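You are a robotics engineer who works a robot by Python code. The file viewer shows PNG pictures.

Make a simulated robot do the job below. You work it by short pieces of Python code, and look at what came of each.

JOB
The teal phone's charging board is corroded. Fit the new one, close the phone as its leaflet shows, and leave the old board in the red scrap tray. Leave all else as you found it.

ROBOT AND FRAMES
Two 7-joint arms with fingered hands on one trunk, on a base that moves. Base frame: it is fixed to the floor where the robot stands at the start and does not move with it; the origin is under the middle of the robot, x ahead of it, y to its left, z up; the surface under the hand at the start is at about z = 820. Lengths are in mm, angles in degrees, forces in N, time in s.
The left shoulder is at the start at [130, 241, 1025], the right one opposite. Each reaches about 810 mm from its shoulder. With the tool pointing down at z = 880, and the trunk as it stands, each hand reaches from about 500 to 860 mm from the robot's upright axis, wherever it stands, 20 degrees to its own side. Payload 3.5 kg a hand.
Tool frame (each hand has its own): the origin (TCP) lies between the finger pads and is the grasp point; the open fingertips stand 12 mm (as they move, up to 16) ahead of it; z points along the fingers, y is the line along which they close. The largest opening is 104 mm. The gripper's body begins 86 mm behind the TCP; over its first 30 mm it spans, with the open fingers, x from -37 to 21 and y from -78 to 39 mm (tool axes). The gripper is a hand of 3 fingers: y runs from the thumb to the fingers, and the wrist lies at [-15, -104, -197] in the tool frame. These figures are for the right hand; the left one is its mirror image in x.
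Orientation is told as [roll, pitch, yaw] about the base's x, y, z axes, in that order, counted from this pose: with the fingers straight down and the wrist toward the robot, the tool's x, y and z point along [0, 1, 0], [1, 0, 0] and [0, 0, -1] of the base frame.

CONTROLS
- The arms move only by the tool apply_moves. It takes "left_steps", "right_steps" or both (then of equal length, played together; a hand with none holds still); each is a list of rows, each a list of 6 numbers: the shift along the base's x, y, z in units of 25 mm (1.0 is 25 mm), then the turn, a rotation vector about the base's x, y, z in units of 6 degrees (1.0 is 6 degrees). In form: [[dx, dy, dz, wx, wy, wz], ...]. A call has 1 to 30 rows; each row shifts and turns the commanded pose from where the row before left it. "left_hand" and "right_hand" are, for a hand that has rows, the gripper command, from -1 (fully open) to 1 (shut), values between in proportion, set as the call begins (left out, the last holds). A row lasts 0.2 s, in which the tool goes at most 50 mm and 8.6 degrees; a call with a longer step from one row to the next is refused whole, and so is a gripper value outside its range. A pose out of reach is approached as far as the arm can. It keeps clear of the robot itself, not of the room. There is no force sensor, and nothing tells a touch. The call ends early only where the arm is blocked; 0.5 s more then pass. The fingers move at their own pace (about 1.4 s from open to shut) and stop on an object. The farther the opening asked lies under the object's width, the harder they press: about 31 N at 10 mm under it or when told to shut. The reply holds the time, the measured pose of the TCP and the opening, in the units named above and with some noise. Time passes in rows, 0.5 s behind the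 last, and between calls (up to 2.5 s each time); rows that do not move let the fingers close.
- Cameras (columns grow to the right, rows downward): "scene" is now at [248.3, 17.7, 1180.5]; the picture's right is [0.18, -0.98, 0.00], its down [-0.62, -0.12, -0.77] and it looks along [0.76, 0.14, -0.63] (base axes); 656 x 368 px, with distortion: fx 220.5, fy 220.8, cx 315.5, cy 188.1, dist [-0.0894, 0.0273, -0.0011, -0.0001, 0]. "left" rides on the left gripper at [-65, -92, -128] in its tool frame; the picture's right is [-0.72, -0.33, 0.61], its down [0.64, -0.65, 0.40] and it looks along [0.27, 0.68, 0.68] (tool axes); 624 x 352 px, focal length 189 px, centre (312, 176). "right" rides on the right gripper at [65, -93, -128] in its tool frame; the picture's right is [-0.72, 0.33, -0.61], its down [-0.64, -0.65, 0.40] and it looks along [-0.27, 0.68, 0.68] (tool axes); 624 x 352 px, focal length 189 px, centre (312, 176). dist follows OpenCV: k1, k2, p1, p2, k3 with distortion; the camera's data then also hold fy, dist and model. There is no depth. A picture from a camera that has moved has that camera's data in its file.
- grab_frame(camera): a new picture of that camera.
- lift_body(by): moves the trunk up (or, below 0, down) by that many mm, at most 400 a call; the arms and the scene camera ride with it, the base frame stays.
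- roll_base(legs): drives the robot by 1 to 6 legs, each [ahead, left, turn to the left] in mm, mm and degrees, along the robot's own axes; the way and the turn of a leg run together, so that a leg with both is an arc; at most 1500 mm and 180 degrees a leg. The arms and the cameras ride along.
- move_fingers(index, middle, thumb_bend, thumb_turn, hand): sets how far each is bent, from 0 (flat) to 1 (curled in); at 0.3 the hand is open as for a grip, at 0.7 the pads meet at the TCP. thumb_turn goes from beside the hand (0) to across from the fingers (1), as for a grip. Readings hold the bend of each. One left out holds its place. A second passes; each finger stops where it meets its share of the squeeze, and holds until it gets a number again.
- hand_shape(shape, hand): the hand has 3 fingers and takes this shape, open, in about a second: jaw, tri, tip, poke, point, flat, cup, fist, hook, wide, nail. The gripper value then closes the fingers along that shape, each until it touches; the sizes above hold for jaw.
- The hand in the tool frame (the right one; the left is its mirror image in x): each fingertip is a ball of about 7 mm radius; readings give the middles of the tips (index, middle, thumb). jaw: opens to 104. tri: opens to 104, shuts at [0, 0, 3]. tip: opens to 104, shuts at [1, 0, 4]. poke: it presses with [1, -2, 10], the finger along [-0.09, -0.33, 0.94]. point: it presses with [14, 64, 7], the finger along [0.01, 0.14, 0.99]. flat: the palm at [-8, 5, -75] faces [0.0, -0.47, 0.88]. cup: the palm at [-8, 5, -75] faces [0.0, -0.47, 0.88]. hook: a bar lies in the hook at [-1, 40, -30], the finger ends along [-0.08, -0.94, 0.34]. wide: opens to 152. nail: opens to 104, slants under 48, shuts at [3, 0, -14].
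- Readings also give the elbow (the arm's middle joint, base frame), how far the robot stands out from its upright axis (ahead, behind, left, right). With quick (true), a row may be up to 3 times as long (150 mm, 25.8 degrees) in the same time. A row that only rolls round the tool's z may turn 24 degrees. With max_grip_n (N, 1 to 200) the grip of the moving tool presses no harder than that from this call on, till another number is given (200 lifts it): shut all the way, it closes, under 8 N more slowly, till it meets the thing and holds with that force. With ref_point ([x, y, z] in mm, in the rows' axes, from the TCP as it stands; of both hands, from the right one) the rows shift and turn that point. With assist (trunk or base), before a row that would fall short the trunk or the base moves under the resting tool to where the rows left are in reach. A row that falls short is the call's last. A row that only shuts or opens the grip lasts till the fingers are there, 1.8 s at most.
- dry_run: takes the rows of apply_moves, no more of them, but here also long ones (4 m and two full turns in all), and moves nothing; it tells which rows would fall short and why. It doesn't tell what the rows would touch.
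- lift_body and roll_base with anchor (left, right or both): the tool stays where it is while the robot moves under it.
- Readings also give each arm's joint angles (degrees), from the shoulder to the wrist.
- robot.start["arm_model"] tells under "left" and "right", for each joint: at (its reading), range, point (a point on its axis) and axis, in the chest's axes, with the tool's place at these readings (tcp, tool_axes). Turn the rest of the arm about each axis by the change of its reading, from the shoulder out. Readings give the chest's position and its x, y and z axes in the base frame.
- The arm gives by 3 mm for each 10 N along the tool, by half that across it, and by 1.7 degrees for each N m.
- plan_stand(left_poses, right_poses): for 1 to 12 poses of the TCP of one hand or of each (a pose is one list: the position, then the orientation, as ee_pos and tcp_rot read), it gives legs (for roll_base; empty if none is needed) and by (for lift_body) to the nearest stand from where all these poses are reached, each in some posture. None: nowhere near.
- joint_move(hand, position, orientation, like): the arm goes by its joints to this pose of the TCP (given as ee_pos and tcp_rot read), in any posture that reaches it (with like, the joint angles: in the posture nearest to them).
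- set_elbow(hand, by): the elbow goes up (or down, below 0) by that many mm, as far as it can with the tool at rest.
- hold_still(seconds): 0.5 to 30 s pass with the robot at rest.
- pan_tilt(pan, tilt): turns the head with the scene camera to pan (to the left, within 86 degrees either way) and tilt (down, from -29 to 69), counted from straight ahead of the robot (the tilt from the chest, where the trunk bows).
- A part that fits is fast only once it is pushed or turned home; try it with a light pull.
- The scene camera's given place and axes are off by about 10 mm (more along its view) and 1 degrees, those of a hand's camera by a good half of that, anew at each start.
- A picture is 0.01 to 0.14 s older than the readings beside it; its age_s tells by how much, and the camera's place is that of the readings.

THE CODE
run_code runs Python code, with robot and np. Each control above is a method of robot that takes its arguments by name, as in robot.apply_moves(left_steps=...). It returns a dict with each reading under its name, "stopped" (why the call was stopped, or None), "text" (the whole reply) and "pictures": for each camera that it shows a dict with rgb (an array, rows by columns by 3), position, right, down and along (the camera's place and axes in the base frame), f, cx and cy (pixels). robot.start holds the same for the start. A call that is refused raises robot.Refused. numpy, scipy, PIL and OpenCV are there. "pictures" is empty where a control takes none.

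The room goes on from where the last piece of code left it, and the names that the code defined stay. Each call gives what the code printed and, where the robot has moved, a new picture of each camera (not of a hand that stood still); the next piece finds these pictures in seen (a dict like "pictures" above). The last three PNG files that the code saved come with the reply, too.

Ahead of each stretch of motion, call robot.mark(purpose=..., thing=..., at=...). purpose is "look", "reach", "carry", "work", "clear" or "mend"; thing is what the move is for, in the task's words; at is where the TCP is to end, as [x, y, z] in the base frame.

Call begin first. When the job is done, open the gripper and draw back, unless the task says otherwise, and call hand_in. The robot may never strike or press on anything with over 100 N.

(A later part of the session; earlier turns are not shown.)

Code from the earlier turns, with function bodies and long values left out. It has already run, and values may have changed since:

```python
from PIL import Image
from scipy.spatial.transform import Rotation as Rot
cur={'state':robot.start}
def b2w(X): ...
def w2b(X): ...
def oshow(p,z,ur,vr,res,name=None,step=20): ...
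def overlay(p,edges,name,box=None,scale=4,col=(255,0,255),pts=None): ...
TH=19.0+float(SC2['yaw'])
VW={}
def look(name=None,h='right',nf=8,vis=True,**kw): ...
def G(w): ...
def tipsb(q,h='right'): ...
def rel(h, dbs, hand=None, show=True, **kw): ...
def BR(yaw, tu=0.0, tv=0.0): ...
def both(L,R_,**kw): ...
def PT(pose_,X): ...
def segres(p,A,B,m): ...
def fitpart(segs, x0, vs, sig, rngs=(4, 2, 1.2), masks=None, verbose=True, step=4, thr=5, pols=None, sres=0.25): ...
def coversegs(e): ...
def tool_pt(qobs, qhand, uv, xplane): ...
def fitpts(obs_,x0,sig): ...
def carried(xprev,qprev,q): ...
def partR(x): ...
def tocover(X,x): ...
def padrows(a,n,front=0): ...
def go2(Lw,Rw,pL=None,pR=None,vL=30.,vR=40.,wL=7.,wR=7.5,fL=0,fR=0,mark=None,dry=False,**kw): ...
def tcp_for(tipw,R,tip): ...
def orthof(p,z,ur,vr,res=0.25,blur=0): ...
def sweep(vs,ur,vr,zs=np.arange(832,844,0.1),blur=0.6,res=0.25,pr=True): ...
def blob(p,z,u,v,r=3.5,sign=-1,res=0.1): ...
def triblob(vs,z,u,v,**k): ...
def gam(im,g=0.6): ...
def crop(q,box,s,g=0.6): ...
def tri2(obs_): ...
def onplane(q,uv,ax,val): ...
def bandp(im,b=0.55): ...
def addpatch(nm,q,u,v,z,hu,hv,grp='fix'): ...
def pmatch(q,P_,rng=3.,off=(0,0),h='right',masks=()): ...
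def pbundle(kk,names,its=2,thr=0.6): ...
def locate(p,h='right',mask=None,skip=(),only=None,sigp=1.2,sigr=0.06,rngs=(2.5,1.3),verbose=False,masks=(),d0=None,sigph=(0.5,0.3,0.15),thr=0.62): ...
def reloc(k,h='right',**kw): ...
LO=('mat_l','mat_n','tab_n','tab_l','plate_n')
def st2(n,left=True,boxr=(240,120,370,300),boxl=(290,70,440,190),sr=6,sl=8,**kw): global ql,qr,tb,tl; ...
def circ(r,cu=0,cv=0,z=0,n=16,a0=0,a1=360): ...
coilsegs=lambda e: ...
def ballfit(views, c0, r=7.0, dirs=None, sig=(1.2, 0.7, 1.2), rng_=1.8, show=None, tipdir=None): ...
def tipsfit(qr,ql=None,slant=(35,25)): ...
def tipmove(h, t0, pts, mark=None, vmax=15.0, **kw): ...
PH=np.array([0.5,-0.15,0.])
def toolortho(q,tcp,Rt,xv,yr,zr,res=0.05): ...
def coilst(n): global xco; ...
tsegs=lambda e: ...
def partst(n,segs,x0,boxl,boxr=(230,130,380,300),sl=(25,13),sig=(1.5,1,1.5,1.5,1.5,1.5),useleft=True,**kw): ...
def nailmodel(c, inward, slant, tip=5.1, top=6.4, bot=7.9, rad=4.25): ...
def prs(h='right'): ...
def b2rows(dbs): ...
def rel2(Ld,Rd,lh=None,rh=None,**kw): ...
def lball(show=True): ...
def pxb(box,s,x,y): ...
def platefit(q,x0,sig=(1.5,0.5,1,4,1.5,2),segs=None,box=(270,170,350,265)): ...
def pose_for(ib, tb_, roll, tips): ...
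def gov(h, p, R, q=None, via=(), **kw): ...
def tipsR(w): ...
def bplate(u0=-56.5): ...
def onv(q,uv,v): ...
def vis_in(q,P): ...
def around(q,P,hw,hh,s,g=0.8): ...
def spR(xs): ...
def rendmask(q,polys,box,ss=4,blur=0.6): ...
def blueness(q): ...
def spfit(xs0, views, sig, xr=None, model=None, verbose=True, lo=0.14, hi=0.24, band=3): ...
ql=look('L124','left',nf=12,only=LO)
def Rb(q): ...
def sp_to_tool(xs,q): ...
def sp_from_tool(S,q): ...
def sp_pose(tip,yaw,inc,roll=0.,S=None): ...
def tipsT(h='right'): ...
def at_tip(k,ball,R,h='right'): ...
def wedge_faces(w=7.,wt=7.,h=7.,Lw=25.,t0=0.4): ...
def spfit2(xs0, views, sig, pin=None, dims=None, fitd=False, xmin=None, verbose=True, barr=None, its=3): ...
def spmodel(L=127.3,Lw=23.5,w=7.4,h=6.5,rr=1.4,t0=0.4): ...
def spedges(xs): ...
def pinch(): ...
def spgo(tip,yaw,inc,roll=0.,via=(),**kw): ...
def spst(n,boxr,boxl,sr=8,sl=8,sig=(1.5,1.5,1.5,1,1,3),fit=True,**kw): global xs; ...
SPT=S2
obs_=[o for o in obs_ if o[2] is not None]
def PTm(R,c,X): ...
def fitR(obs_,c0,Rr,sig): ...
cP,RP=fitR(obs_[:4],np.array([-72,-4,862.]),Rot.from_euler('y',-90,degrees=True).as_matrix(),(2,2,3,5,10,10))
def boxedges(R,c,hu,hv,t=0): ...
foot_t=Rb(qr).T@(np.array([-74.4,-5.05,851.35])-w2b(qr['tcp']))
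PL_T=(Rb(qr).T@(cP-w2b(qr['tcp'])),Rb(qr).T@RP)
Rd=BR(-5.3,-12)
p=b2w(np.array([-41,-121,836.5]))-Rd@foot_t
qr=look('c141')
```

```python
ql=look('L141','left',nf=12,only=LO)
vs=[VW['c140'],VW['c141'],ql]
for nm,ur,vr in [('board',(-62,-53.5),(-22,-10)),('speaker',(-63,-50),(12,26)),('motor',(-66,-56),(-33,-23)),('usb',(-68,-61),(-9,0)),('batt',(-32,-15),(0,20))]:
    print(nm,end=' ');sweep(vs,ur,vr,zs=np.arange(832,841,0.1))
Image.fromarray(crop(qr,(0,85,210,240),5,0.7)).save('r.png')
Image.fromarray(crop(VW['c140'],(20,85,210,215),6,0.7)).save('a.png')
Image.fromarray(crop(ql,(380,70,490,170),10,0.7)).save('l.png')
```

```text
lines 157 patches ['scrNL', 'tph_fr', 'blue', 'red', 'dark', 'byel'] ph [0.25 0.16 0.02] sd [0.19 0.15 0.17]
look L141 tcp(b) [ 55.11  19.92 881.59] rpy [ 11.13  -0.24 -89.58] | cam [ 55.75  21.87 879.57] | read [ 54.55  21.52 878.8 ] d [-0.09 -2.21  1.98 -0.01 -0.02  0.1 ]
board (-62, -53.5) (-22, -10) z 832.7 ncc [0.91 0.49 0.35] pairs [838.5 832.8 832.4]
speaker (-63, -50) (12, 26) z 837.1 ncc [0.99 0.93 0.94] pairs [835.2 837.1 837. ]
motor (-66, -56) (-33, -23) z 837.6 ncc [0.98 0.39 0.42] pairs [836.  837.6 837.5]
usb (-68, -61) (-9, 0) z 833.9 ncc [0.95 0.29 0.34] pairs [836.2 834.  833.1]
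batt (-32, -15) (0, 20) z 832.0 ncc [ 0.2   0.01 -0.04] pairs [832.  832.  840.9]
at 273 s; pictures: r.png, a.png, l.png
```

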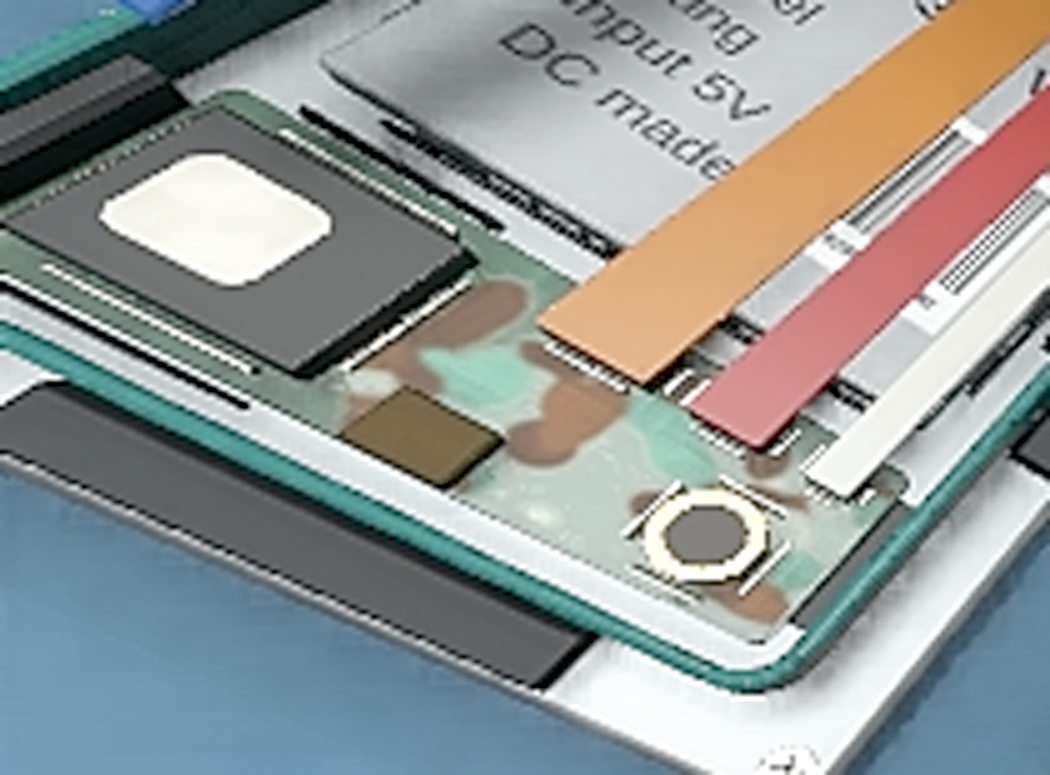

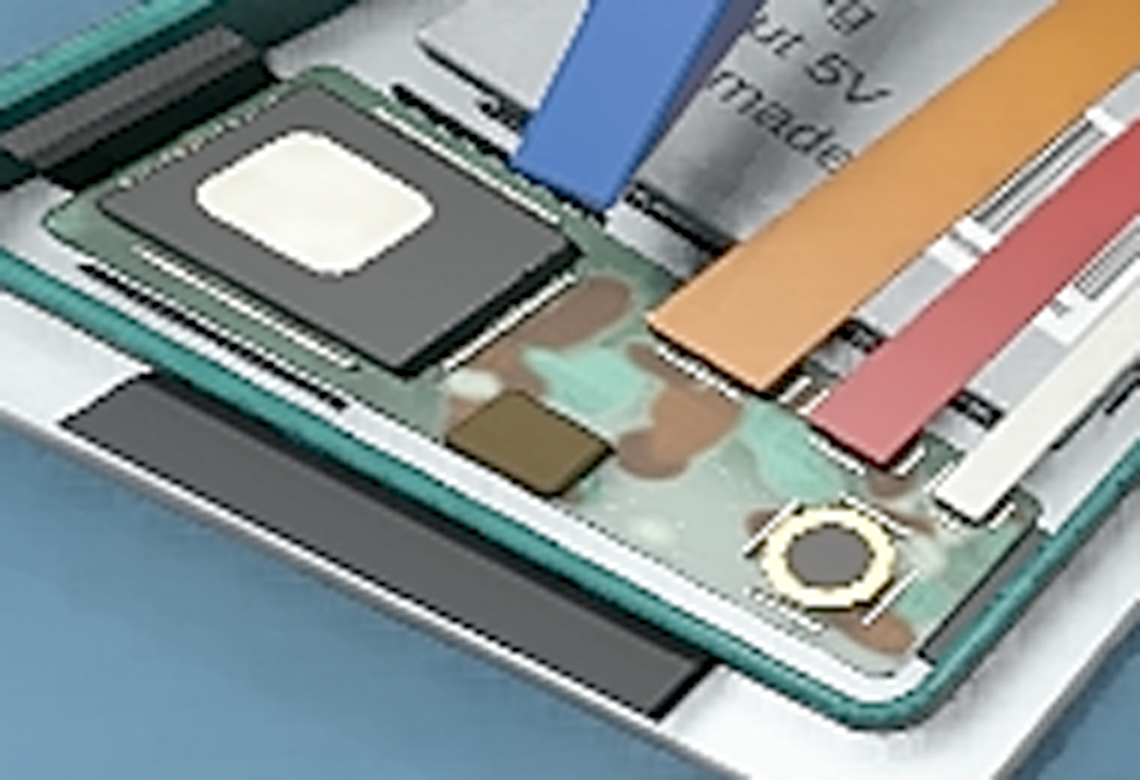

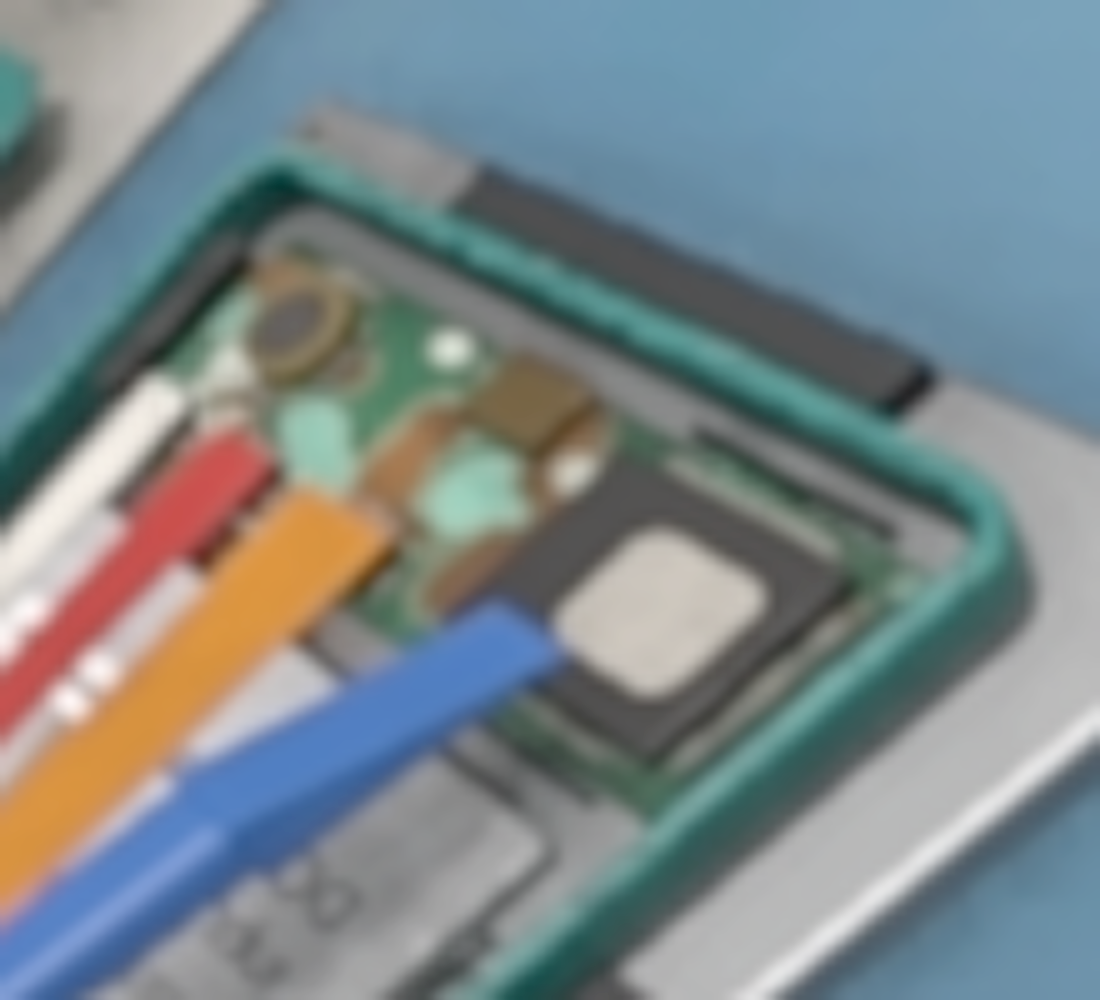

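```python
br_,bl_=(0,85),(380,70)
for nm,a_,b_ in [('spot',(541,517),(451,348)),('sq',(216,218),(660,612)),('spk nl',(2,217),(845,575)),('spk fl',(224,100),(650,740)),('spk nr',(293,363),(622,455)),('motor',(706,535),(293,320)),('usb',(418,435),(522,398)),('or nl',(540,322),(385,528)),('or nr',(642,378),(305,485)),('rd nl',(690,412),(268,455)),('rd nr',(761,445),(228,428)),('wh nl',(805,472),(185,398)),('wh nr',(846,495),(158,372)),('batt',(322,62),(545,830)),('ridge f L',(283,132),(592,765)),('ridge n L',(42,266),(822,548)),('ridge n R',(255,370),(668,458)),('guide n R',(246,405),(695,430)),('guide f L',(302,108),(597,798))]:
    X_,e_=tri2([(qr,pxb(br_,5,*a_)),(ql,pxb(bl_,10,*b_))]);print(nm,X_.round(1),e_)
a=oshow(qr,837.3,(-56,56),(-46,10),0.1,step=5);Image.fromarray(gam(a,0.8)).save('a.png')
Image.fromarray(crop(qr,(185,40,295,130),10,0.7)).save('r.png')
```

```text
spot [-66.4 -15.3 833.5] [0.28, 0.28]
sq [-56.7  19.6 837. ] [0.21, 0.21]
spk nl [-64.8  27.5 837.2] [0.18, 0.18]
spk fl [-48.2  27.2 837.9] [0.61, 0.61]
spk nr [-64.6   6.8 836.6] [0.05, 0.05]
motor [-61.2 -28.  837.2] [0.08, 0.08]
usb [-65.   -4.  836.4] [0.27, 0.27]
or nl [-50.9  -3.3 838.1] [0.07, 0.07]
or nr [-50.5 -13.1 837.7] [0.26, 0.26]
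rd nl [-51.  -18.5 837.7] [0.38, 0.38]
rd nr [-50.7 -25.2 836.7] [0.13, 0.13]
wh nl [-50.9 -30.6 838. ] [0.1, 0.1]
wh nr [-51.2 -35.3 838.3] [0.16, 0.16]
batt [-39.6  26.7 836.9] [0.06, 0.06]
ridge f L [-46.1  24.2 834.8] [0.71, 0.71]
ridge n L [-66.3  23.9 835.5] [0.54, 0.54]
ridge n R [-66.4   8.9 834.9] [0.12, 0.12]
guide n R [-69.3   7.7 833.4] [0.07, 0.07]
guide f L [-43.8  25.9 833.9] [0.05, 0.05]
at 273 s; pictures: a.png, r.png
```

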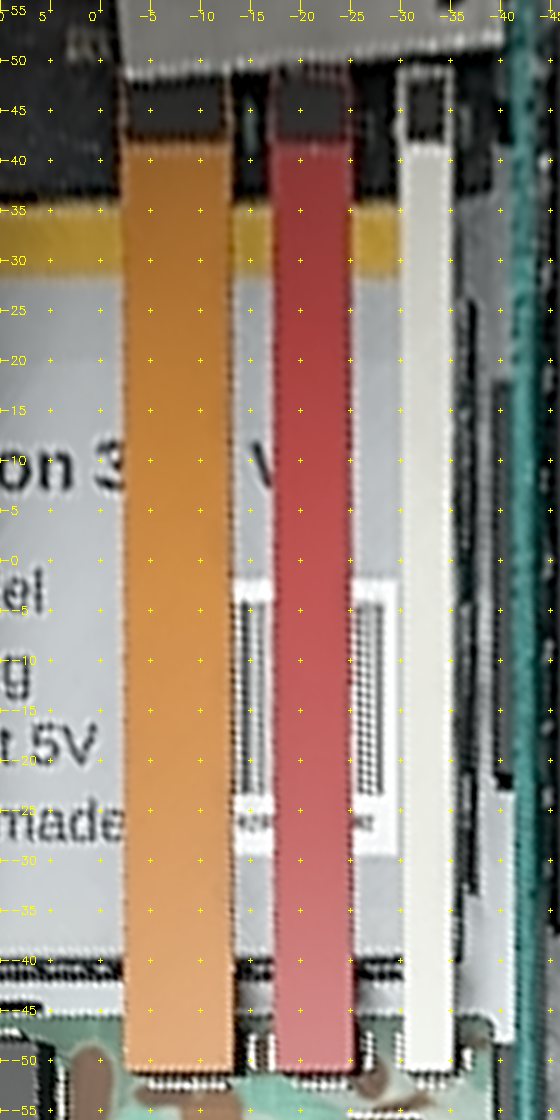

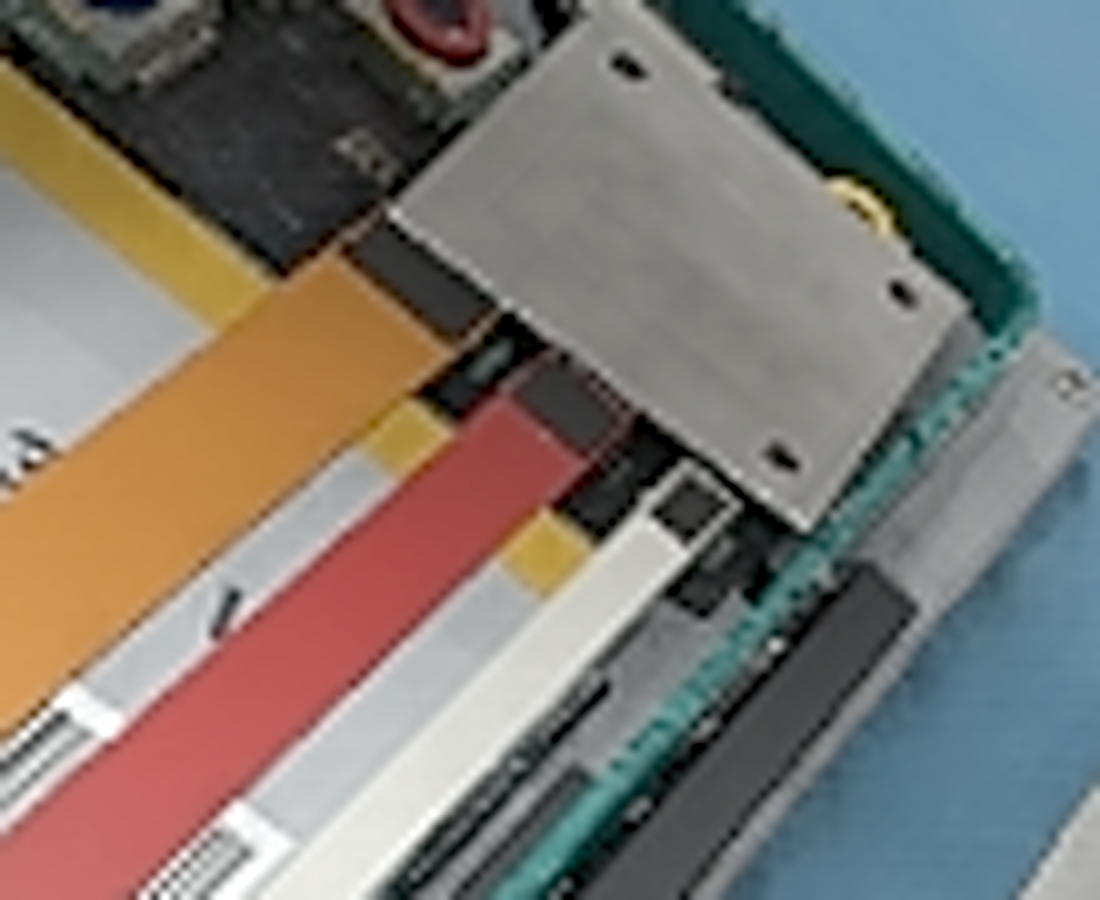

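```python
PH[:]=[0.05,0.35,0]
def tip_for_corner(c,yaw,inc,side=-1):   # side -1: the corner on the right when looking from the tip toward the butt
    return np.array(c,float)-spR([0,0,0,yaw,inc,0])@np.array([0,side*3.5,0])
tp=tip_for_corner((-42.2,2.0,839.5),62,15);print(tp,tp+spR([0,0,0,62,15,0])@[0,-3.5,0])
Lw=[sp_pose((-46,15,850),25,13),sp_pose(tp,62,15)]
Rw=[(b2w(np.array([-20,-125,850.])),BR(0,-6)),(b2w(np.array([-5,-70,858.])),BR(55)),(b2w(np.array([3,-30,848.])),BR(90))]
r=go2(Lw,Rw,pL=(ql['tcp'],ql['Rt']),pR=(qr['tcp'],qr['Rt']),vL=20,vR=25,wL=5.5,mark=('reach','orange cable','left'),right_hand=G(24))
st2(142)
xs=sp_from_tool(SPT,ql);print(xs.round(2))
Image.fromarray(gam(overlay(qr,spedges(xs),None,(150,60,400,280),4),0.8)).save('r.png')
Image.fromarray(gam(overlay(ql,spedges(xs),None,(300,50,500,240),5),0.8)).save('l.png')
```

```text
[-45.29   3.64 839.5 ] [-42.2   2.  839.5]
t 276.5 stopped None
  left [622.3, 262.4, 868.6] [15.0, 0.5, -6.5] w 0.4 jaw q [111.6, 29.1, -86.0, 118.0, 56.7, -89.5, 59.5]
  right [662.3, 142.6, 847.8] [0.1, -0.1, 109.2] w 23.5 nail q [110.2, 31.4, -89.2, 90.0, 114.3, -61.8, -39.0]
   lines 168 patches ['lab', 'lab2', 'scrNR', 'tph_nr', 'binp'] ph [-0.27  0.48  0.02] sd [0.14 0.12 0.11]
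look c142 tcp(b) [  2.29 -26.91 848.63] rpy [ 0.1  -0.06 90.  ] | cam [  2.15 -27.22 848.37] | read [  2.58 -29.92 847.8 ] d [ 0.07  0.3   0.24  0.02  0.02 -0.01]
R tips [[0.6, -7.5, 863.0], [1.0, -47.0, 864.0]] w 23.5 [0.71, 0.93, 0.5, 1.0]
   lines 122 patches ['lab', 'scrNL', 'scrNR', 'tph_nr', 'blue', 'dark', 'bLi', 'bmod'] ph [0.15 0.15 0.02] sd [0.14 0.17 0.12]
look L142 tcp(b) [  4.43  95.65 870.68] rpy [ 14.96   0.51 -25.8 ] | cam [  4.83  96.29 869.61] | read [  4.31  96.37 868.6 ] d [-0.11 -0.75  1.11 -0.05 -0.02  0.07]
L tip [  7.8  89.1 865.1] [-5.7, 5.9, 4.2]
[-46.09   6.39 837.89  62.19  14.98  -0.1 ]
at 276 s; pictures: scene, right, left, r.png, l.png
```

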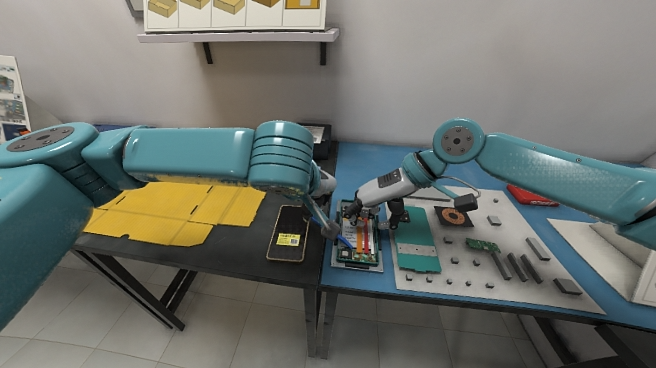

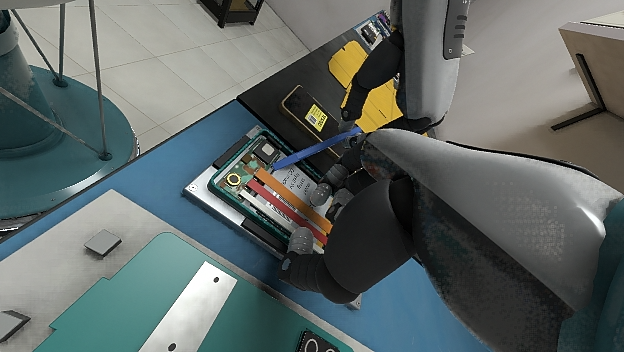

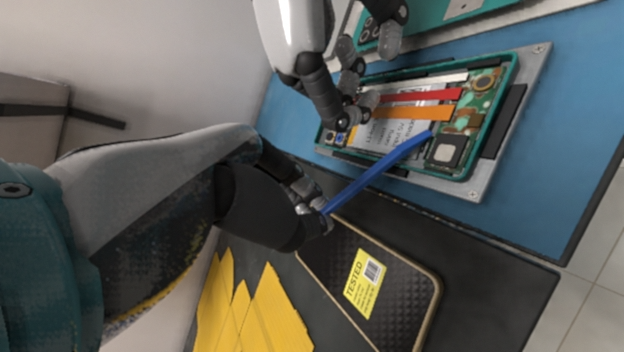

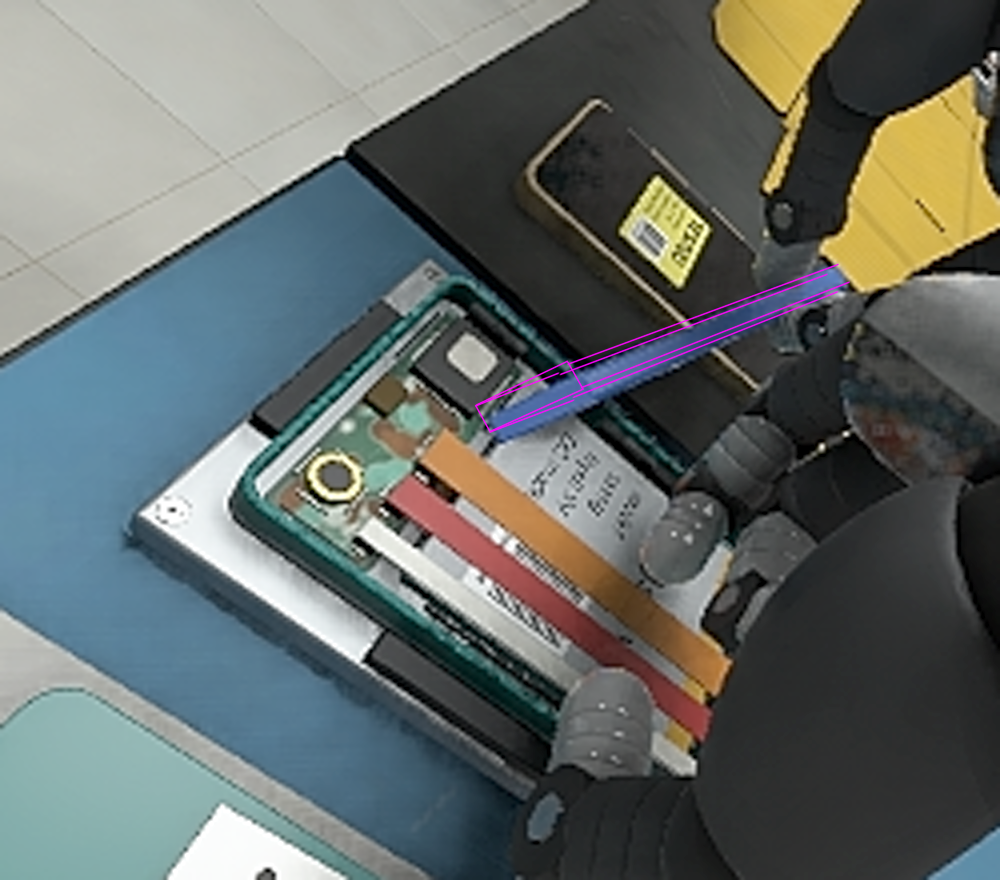

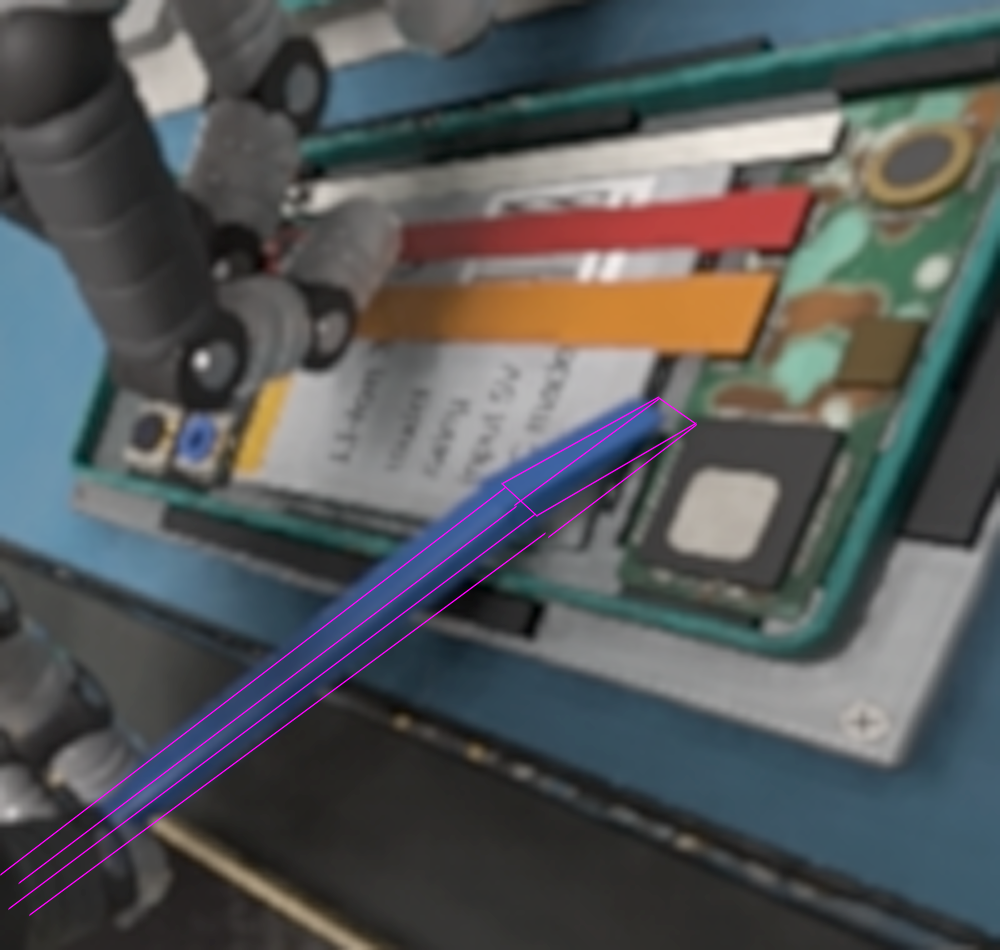

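```python
print(cur['state']['left_fingertips'],cur['state']['left_width'])
best=None
for r0_ in (-45,-20,20,45):
    x_=spfit(xs+[2,0,0,0,0,r0_],[qr,ql],(4,4,4,4,4,15),[(-6,88),(-6,88)],pin=(107.5,pinch(),np.array([1.5,3,1.5])),verbose=False)
    x_=spfit2(x_,[qr,ql],(3,3,3,3,3,15),pin=(107.5,pinch(),np.array([1.5,3,1.5])))
Image.fromarray(crop(qr,(260,110,380,185),9,0.7)).save('r.png')
Image.fromarray(crop(ql,(370,110,450,180),13,0.7)).save('l.png')
Image.fromarray(crop(ql,(280,170,360,250),12,0.6)).save('a.png')
```

```text
[[-5.7, 5.9, 4.2], [11.7, 6.9, 4.1], [-0.2, -9.6, 1.8]] 0.4
spudger [-42.28   6.41 837.44  64.04  15.59   7.34] sd [0.04 0.03 0.05 0.06 0.1  0.53] cost 236
spudger [-42.28   6.41 837.44  64.04  15.59   7.31] sd [0.04 0.03 0.05 0.06 0.1  0.53] cost 236
spudger [-42.28   6.41 837.44  64.04  15.58   7.32] sd [0.04 0.03 0.05 0.06 0.1  0.53] cost 236
spudger [-42.28   6.41 837.45  64.04  15.59   7.39] sd [0.04 0.03 0.05 0.06 0.1  0.53] cost 236
at 276 s; pictures: r.png, l.png, a.png
```

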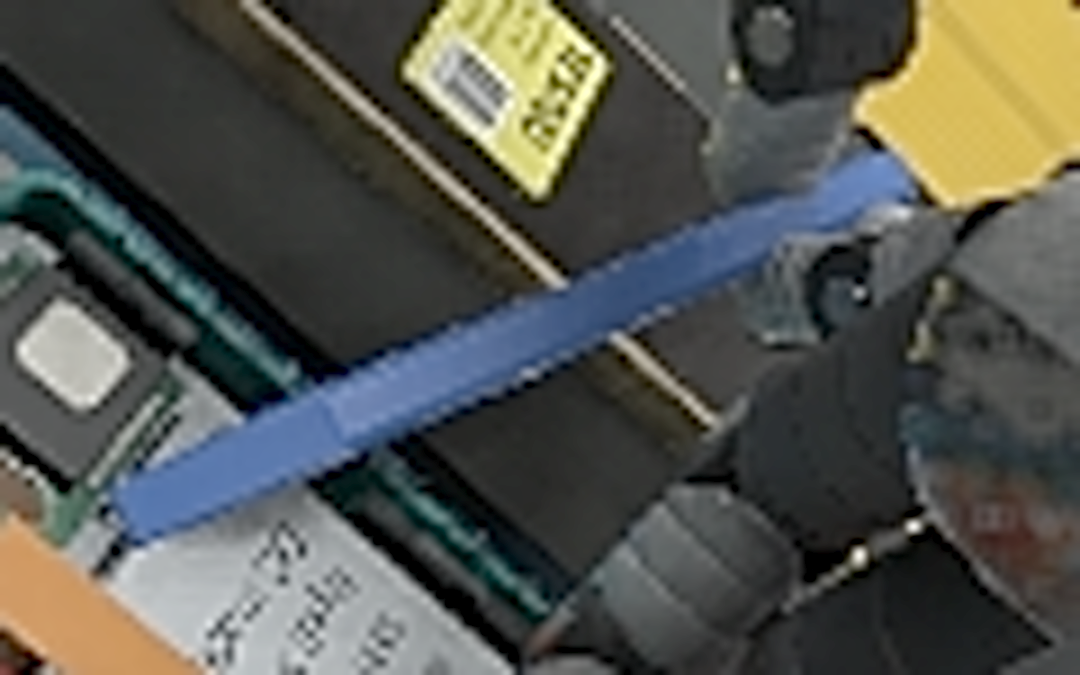

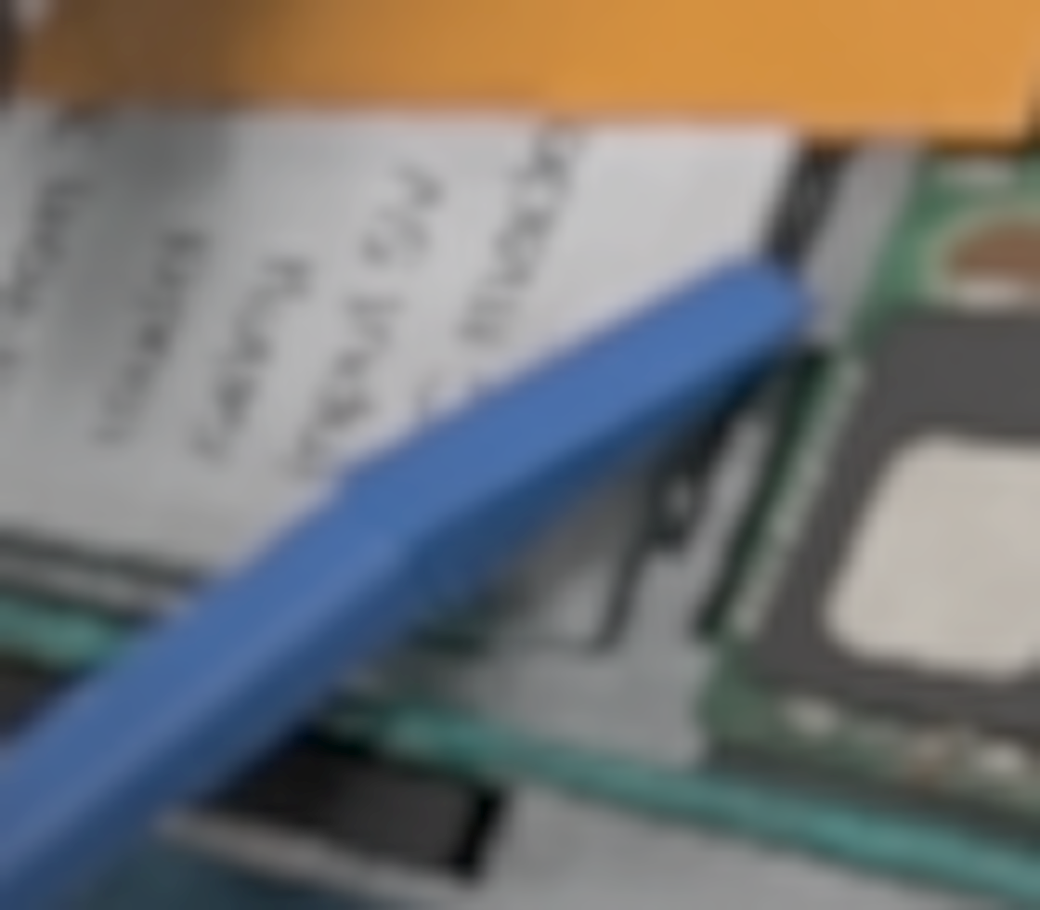

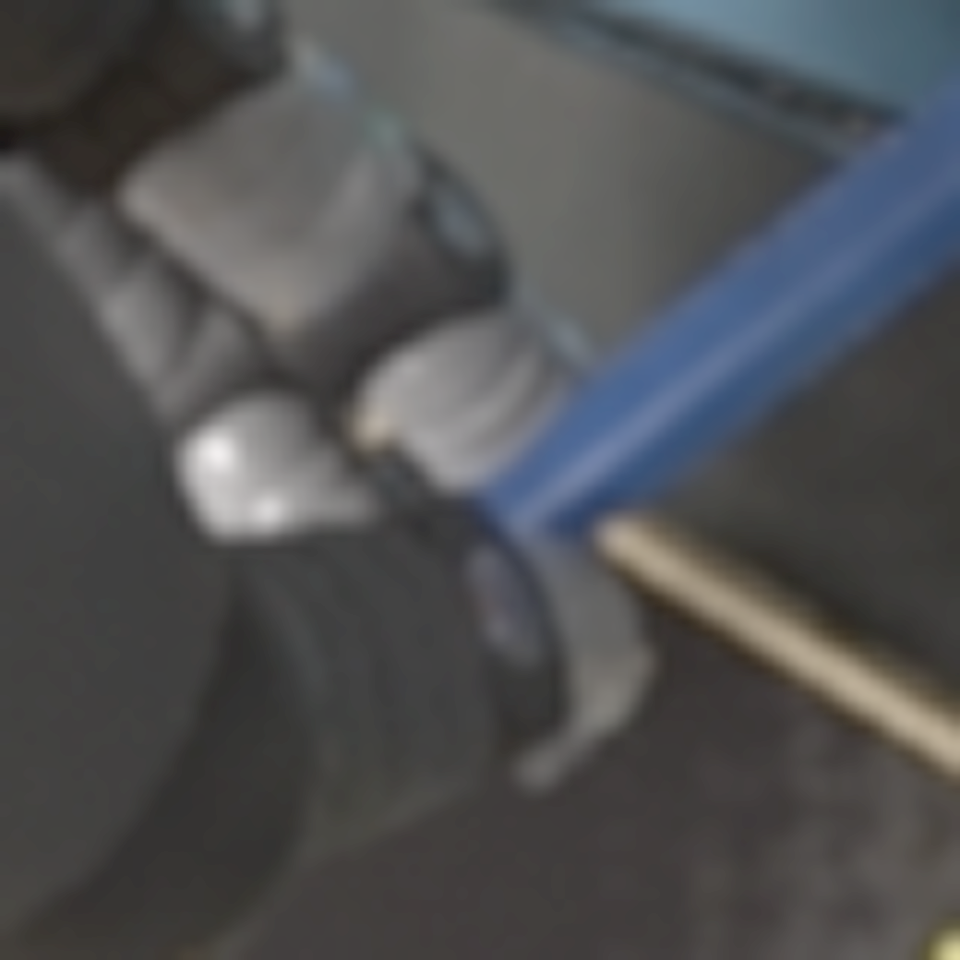

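```python
xs=x_;SPT=sp_to_tool(xs,ql);print(SPT[0].round(2))
def corners(xs=None):
    xs=globals()['xs'] if xs is None else xs
    return np.array([xs[:3]+spR(xs)@[0,s_*3.5,0] for s_ in (-1,1)]).round(2)
robot.mark(purpose='reach',thing='orange cable',at=[float(v) for v in b2w(w2b(ql['tcp'])+[-3.2,-4.6,-1.6])])
rel('left',[(-2.2,-2.3,0),(-1.0,-2.3,-1.6)])
spst(143,(235,135,315,205),(385,80,485,170),12,11,sig=(2,2,2,2,2,6));print(corners())
```

```text
[-105.85   -2.93    6.14]
t 277.1 stop None [  1.44  89.64 866.8 ] [15.0, 0.5, -6.6] w 0.3 [[-5.7, 5.9, 4.2], [12.9, 7.0, 4.4], [-0.2, -9.6, 1.8]]
   lines 168 patches ['lab', 'lab2', 'scrNR', 'tph_nr', 'binp'] ph [-0.26  0.47  0.02] sd [0.14 0.12 0.11]
look c143 tcp(b) [  2.37 -26.9  848.71] rpy [ 0.07 -0.04 89.93] | cam [  2.21 -27.44 848.25] | read [  2.61 -30.15 847.7 ] d [0.03 0.5  0.43 0.03 0.02 0.01]
R tips [[0.7, -7.5, 863.0], [1.1, -47.0, 864.1]] w 23.5 [0.71, 0.93, 0.5, 1.0]
   lines 135 patches ['scrNL', 'scrNR', 'tph_nr', 'blue', 'bLi', 'bmod'] ph [ 0.23  0.26 -0.  ] sd [0.15 0.18 0.13]
look L143 tcp(b) [  1.68  89.44 868.75] rpy [ 14.99   0.55 -25.85] | cam [  0.81  89.43 866.48] | read [  1.44  89.64 866.8 ] d [ 0.74  0.32  2.2   0.   -0.04 -0.01]
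L tip [  5.   82.9 863.2] [-5.7, 5.9, 4.2]
pred    [-45.13   0.28 835.47  63.98  15.61   7.43]
spudger [-44.59  -0.36 836.49  64.39  14.86   5.84] sd [0.03 0.03 0.05 0.06 0.1  0.57] cost 347
[[-41.41  -1.78 836.15]
 [-47.77   1.06 836.84]]
at 277 s; pictures: scene, left, r.png, l.png
```

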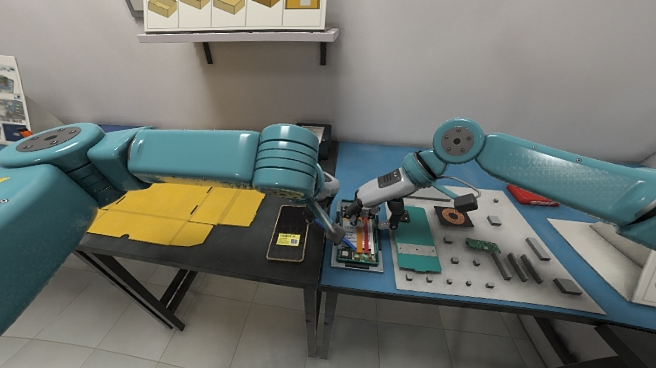

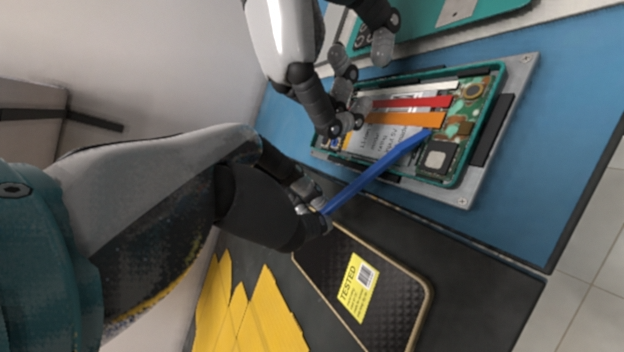

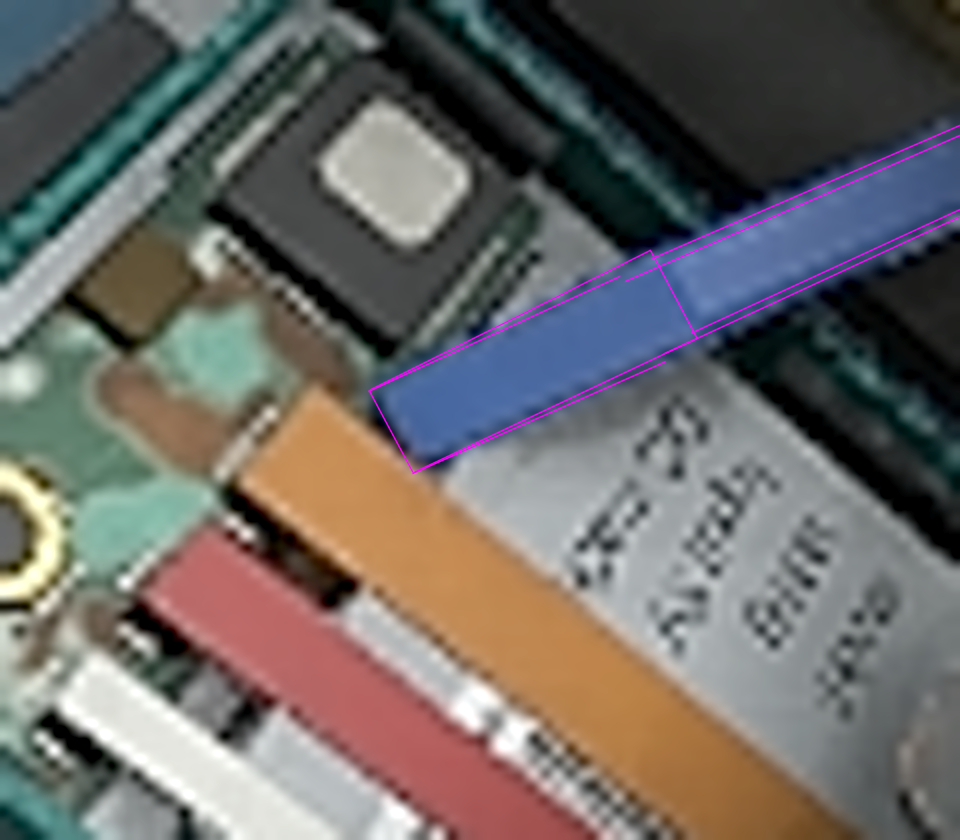

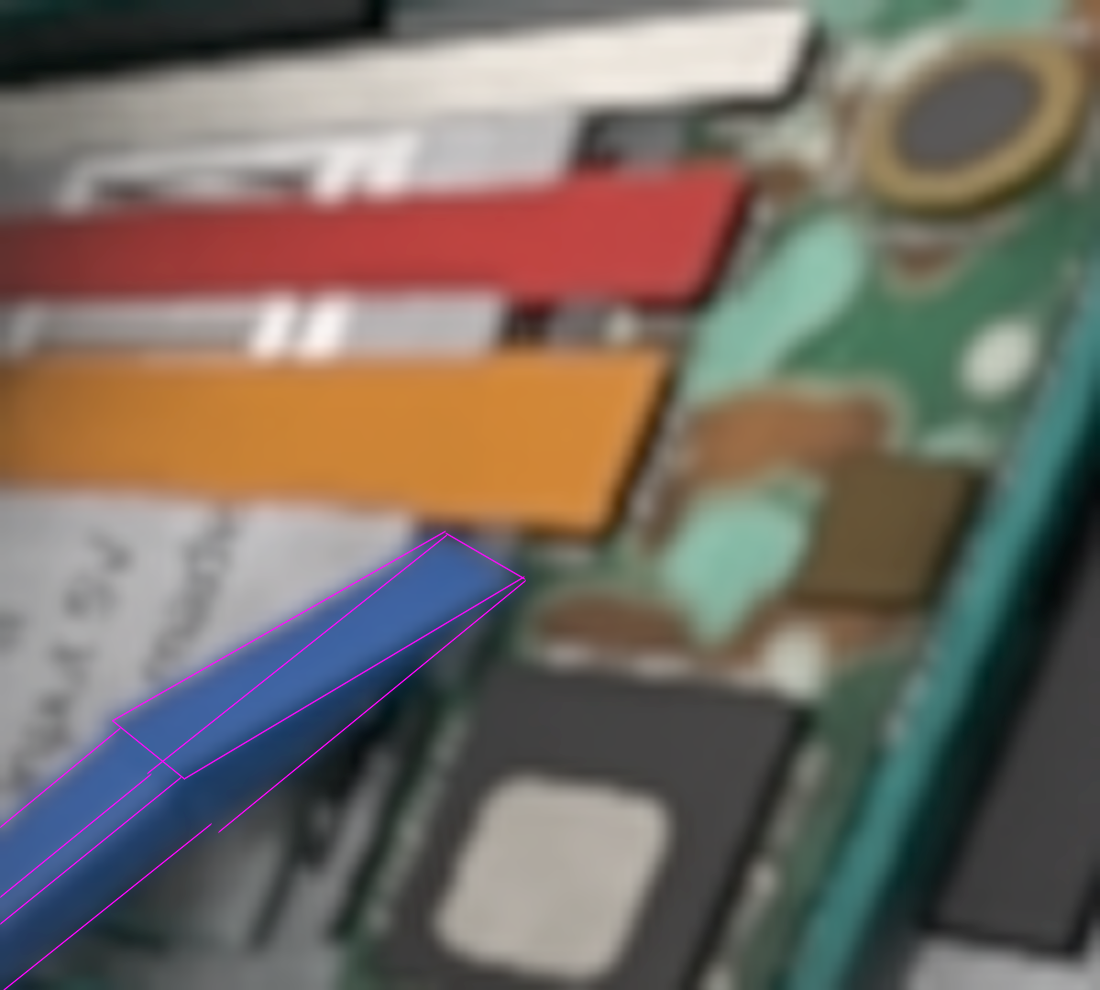

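```python
robot.mark(purpose='work',thing='orange cable',at=[float(v) for v in b2w(w2b(ql['tcp'])+[-1.9,-3.8,-0.3])])
rel('left',[(-0.7,0,-0.1),(-0.5,-1.3,-0.2),(-0.4,-1.4,0),(-0.3,-1.1,0)])
spst(144,(235,135,315,205),(385,80,485,170),12,11,sig=(1.2,1.2,1.5,1,1,3),xmin=[6,6]);print(corners())
```

```text
t 278.2 stop None [  1.76  86.03 867.2 ] [15.0, 0.5, -6.5] w 0.3 [[-5.7, 5.9, 4.2], [12.9, 7.0, 4.4], [1.2, -9.9, 2.4]]
   lines 167 patches ['lab', 'lab2', 'scrNR', 'tph_nr', 'binp'] ph [-0.25  0.44  0.01] sd [0.14 0.12 0.11]
look c144 tcp(b) [  2.46 -26.89 848.63] rpy [ 0.17 -0.01 89.93] | cam [  2.29 -26.93 849.44] | read [  2.7  -30.18 847.8 ] d [ 0.19 -0.02 -0.89  0.05  0.01  0.01]
R tips [[0.8, -7.5, 862.9], [1.2, -47.0, 864.0]] w 23.5 [0.71, 0.93, 0.5, 1.0]
   lines 135 patches ['scrNL', 'scrNR', 'tph_nr', 'bLi', 'bmod'] ph [0.31 0.22 0.02] sd [0.15 0.18 0.13]
look L144 tcp(b) [  0.84  86.44 869.13] rpy [ 14.96   0.49 -25.82] | cam [  0.1   86.71 867.62] | read [  1.76  86.03 867.2 ] d [ 0.86 -0.08  1.52 -0.03 -0.02  0.07]
L tip [  4.2  79.9 863.5] [-5.7, 5.9, 4.2]
pred    [-45.9   -2.78 835.88  64.02  15.59   7.37]
spudger [-44.89  -1.59 836.52  64.24  15.33   6.4 ] sd [0.12 0.2  0.14 0.07 0.13 0.67] cost 132
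[[-41.71  -3.   836.14]
 [-48.07  -0.17 836.9 ]]
at 278 s; pictures: scene, left, r.png, l.png
```

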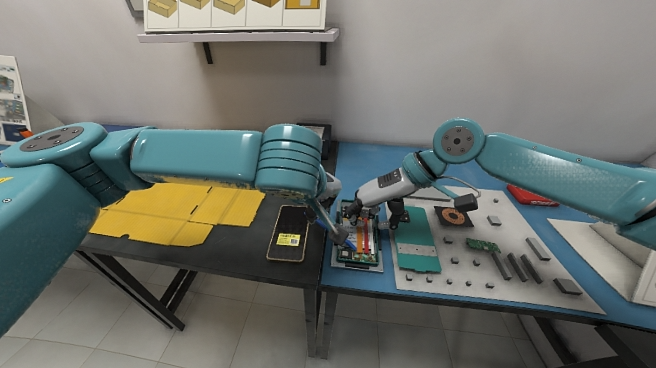

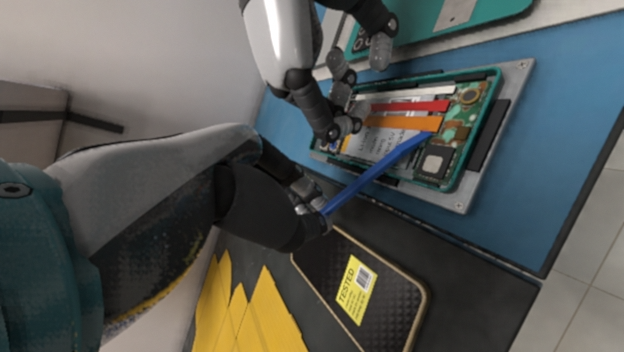

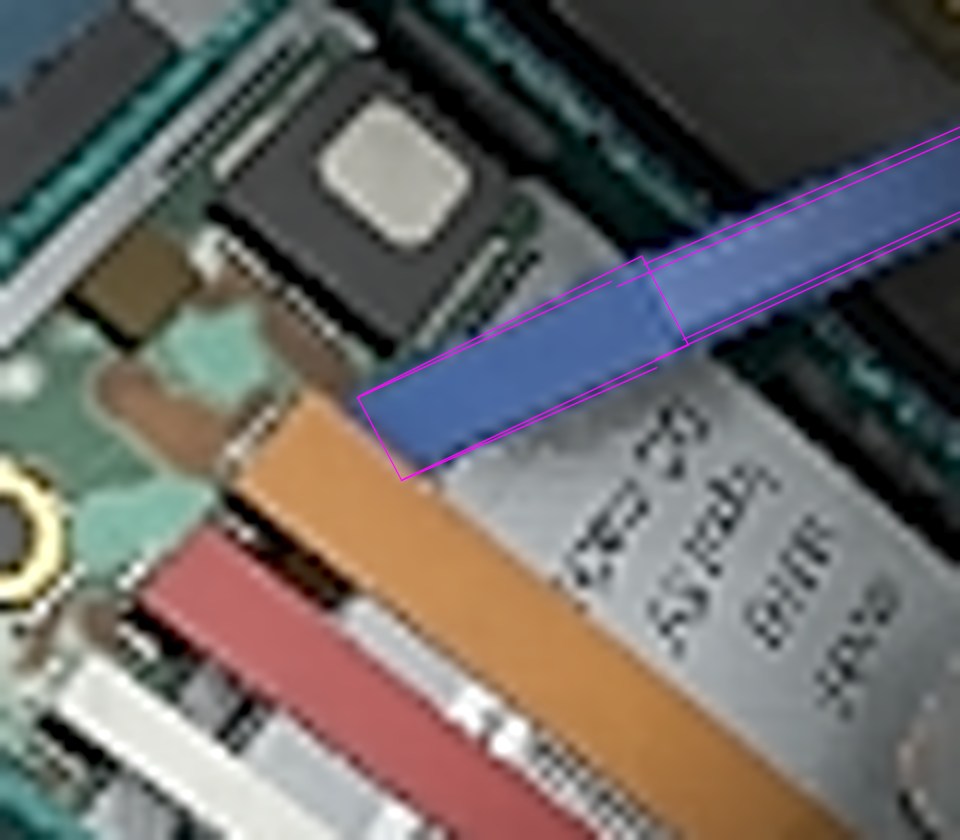

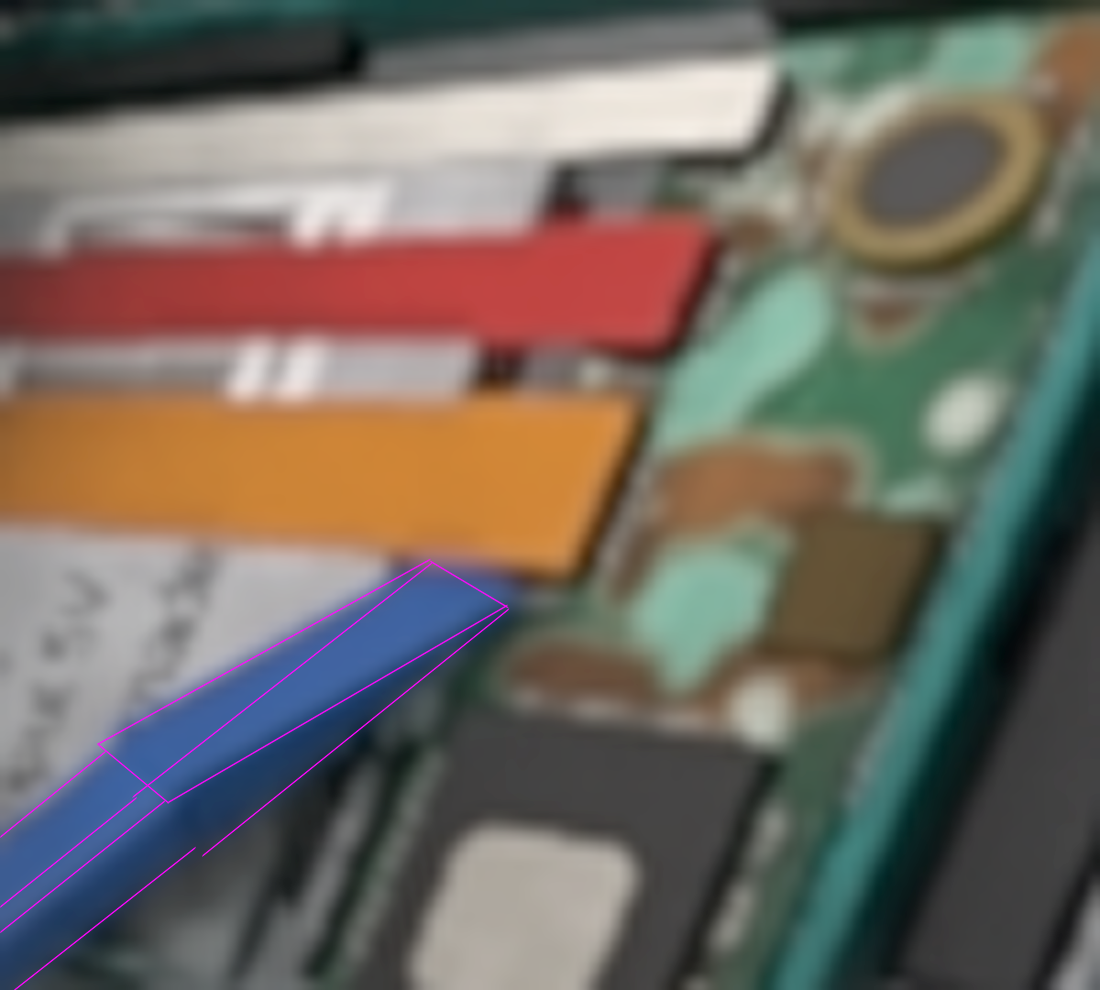

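```python
CAB={'orange':(-7.85,5.4),'red':(-21.15,3.9),'white':(-33.0,2.45)}
def cabsegs(nm,u0=-50.3,u1=45.):
    hw=CAB[nm][1];return [[(u0+1,hw,0),(u1,hw,0)],[(u0+1,-hw,0),(u1,-hw,0)],[(-50.3,hw-0.5,0),(-50.3,-hw+0.5,0)]]
def cabfit(nm,vs,x0=None,u1=-8,u0=-50.3,sig=(1,1,1,4,1.5,1),rngs=(2,1.2),verbose=False):
    x0=x0 if x0 is not None else [-0.65+PH[0],CAB[nm][0]+PH[1],837.6,0,0,0]
    xx,W_=fitpart(cabsegs(nm,u0,u1),x0,vs,sig,rngs=rngs,verbose=verbose,step=2)
    print(nm,xx.round(2),'near',w2b(PT(xx,[-50.3,0,0]))[0].round(2),'far',w2b(PT(xx,[50.3,0,0]))[0].round(2));return xx,W_
for n_ in (142,143,144):
    for nm in ('orange','red'): cabfit(nm,[VW['c%d'%n_],VW['L%d'%n_]],u1=-14)
ims=[gam(oshow(VW[k],837.6,(-58,-28),(-30,10),0.07,step=5),0.8) for k in ('c143','c144','L143','L144')]
Image.fromarray(np.vstack([np.hstack(ims[:2]),np.hstack(ims[2:])])).save('a.png')
```

```text
orange [ -0.84  -7.85 837.38   1.3    0.26   0.07] near [-51.14  -7.91 837.61] far [ 49.46  -7.79 837.16]
red [ -0.87 -21.48 837.33   1.51   0.55  -0.11] near [-51.16 -21.38 837.81] far [ 49.43 -21.57 836.84]
orange [ -0.85  -8.01 837.75   0.82  -0.04  -0.1 ] near [-51.15  -7.92 837.72] far [ 49.45  -8.1  837.78]
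red [ -1.04 -21.38 837.24   2.31   0.98   0.26] near [-51.33 -21.6  838.11] far [ 49.26 -21.15 836.38]
orange [ -0.75  -8.19 837.54   1.61  -0.02   0.04] near [-51.05  -8.23 837.52] far [ 49.55  -8.16 837.56]
red [ -0.9  -21.66 837.21   3.92   0.79  -0.13] near [-51.2  -21.55 837.9 ] far [ 49.39 -21.77 836.51]
at 278 s; pictures: a.png
```

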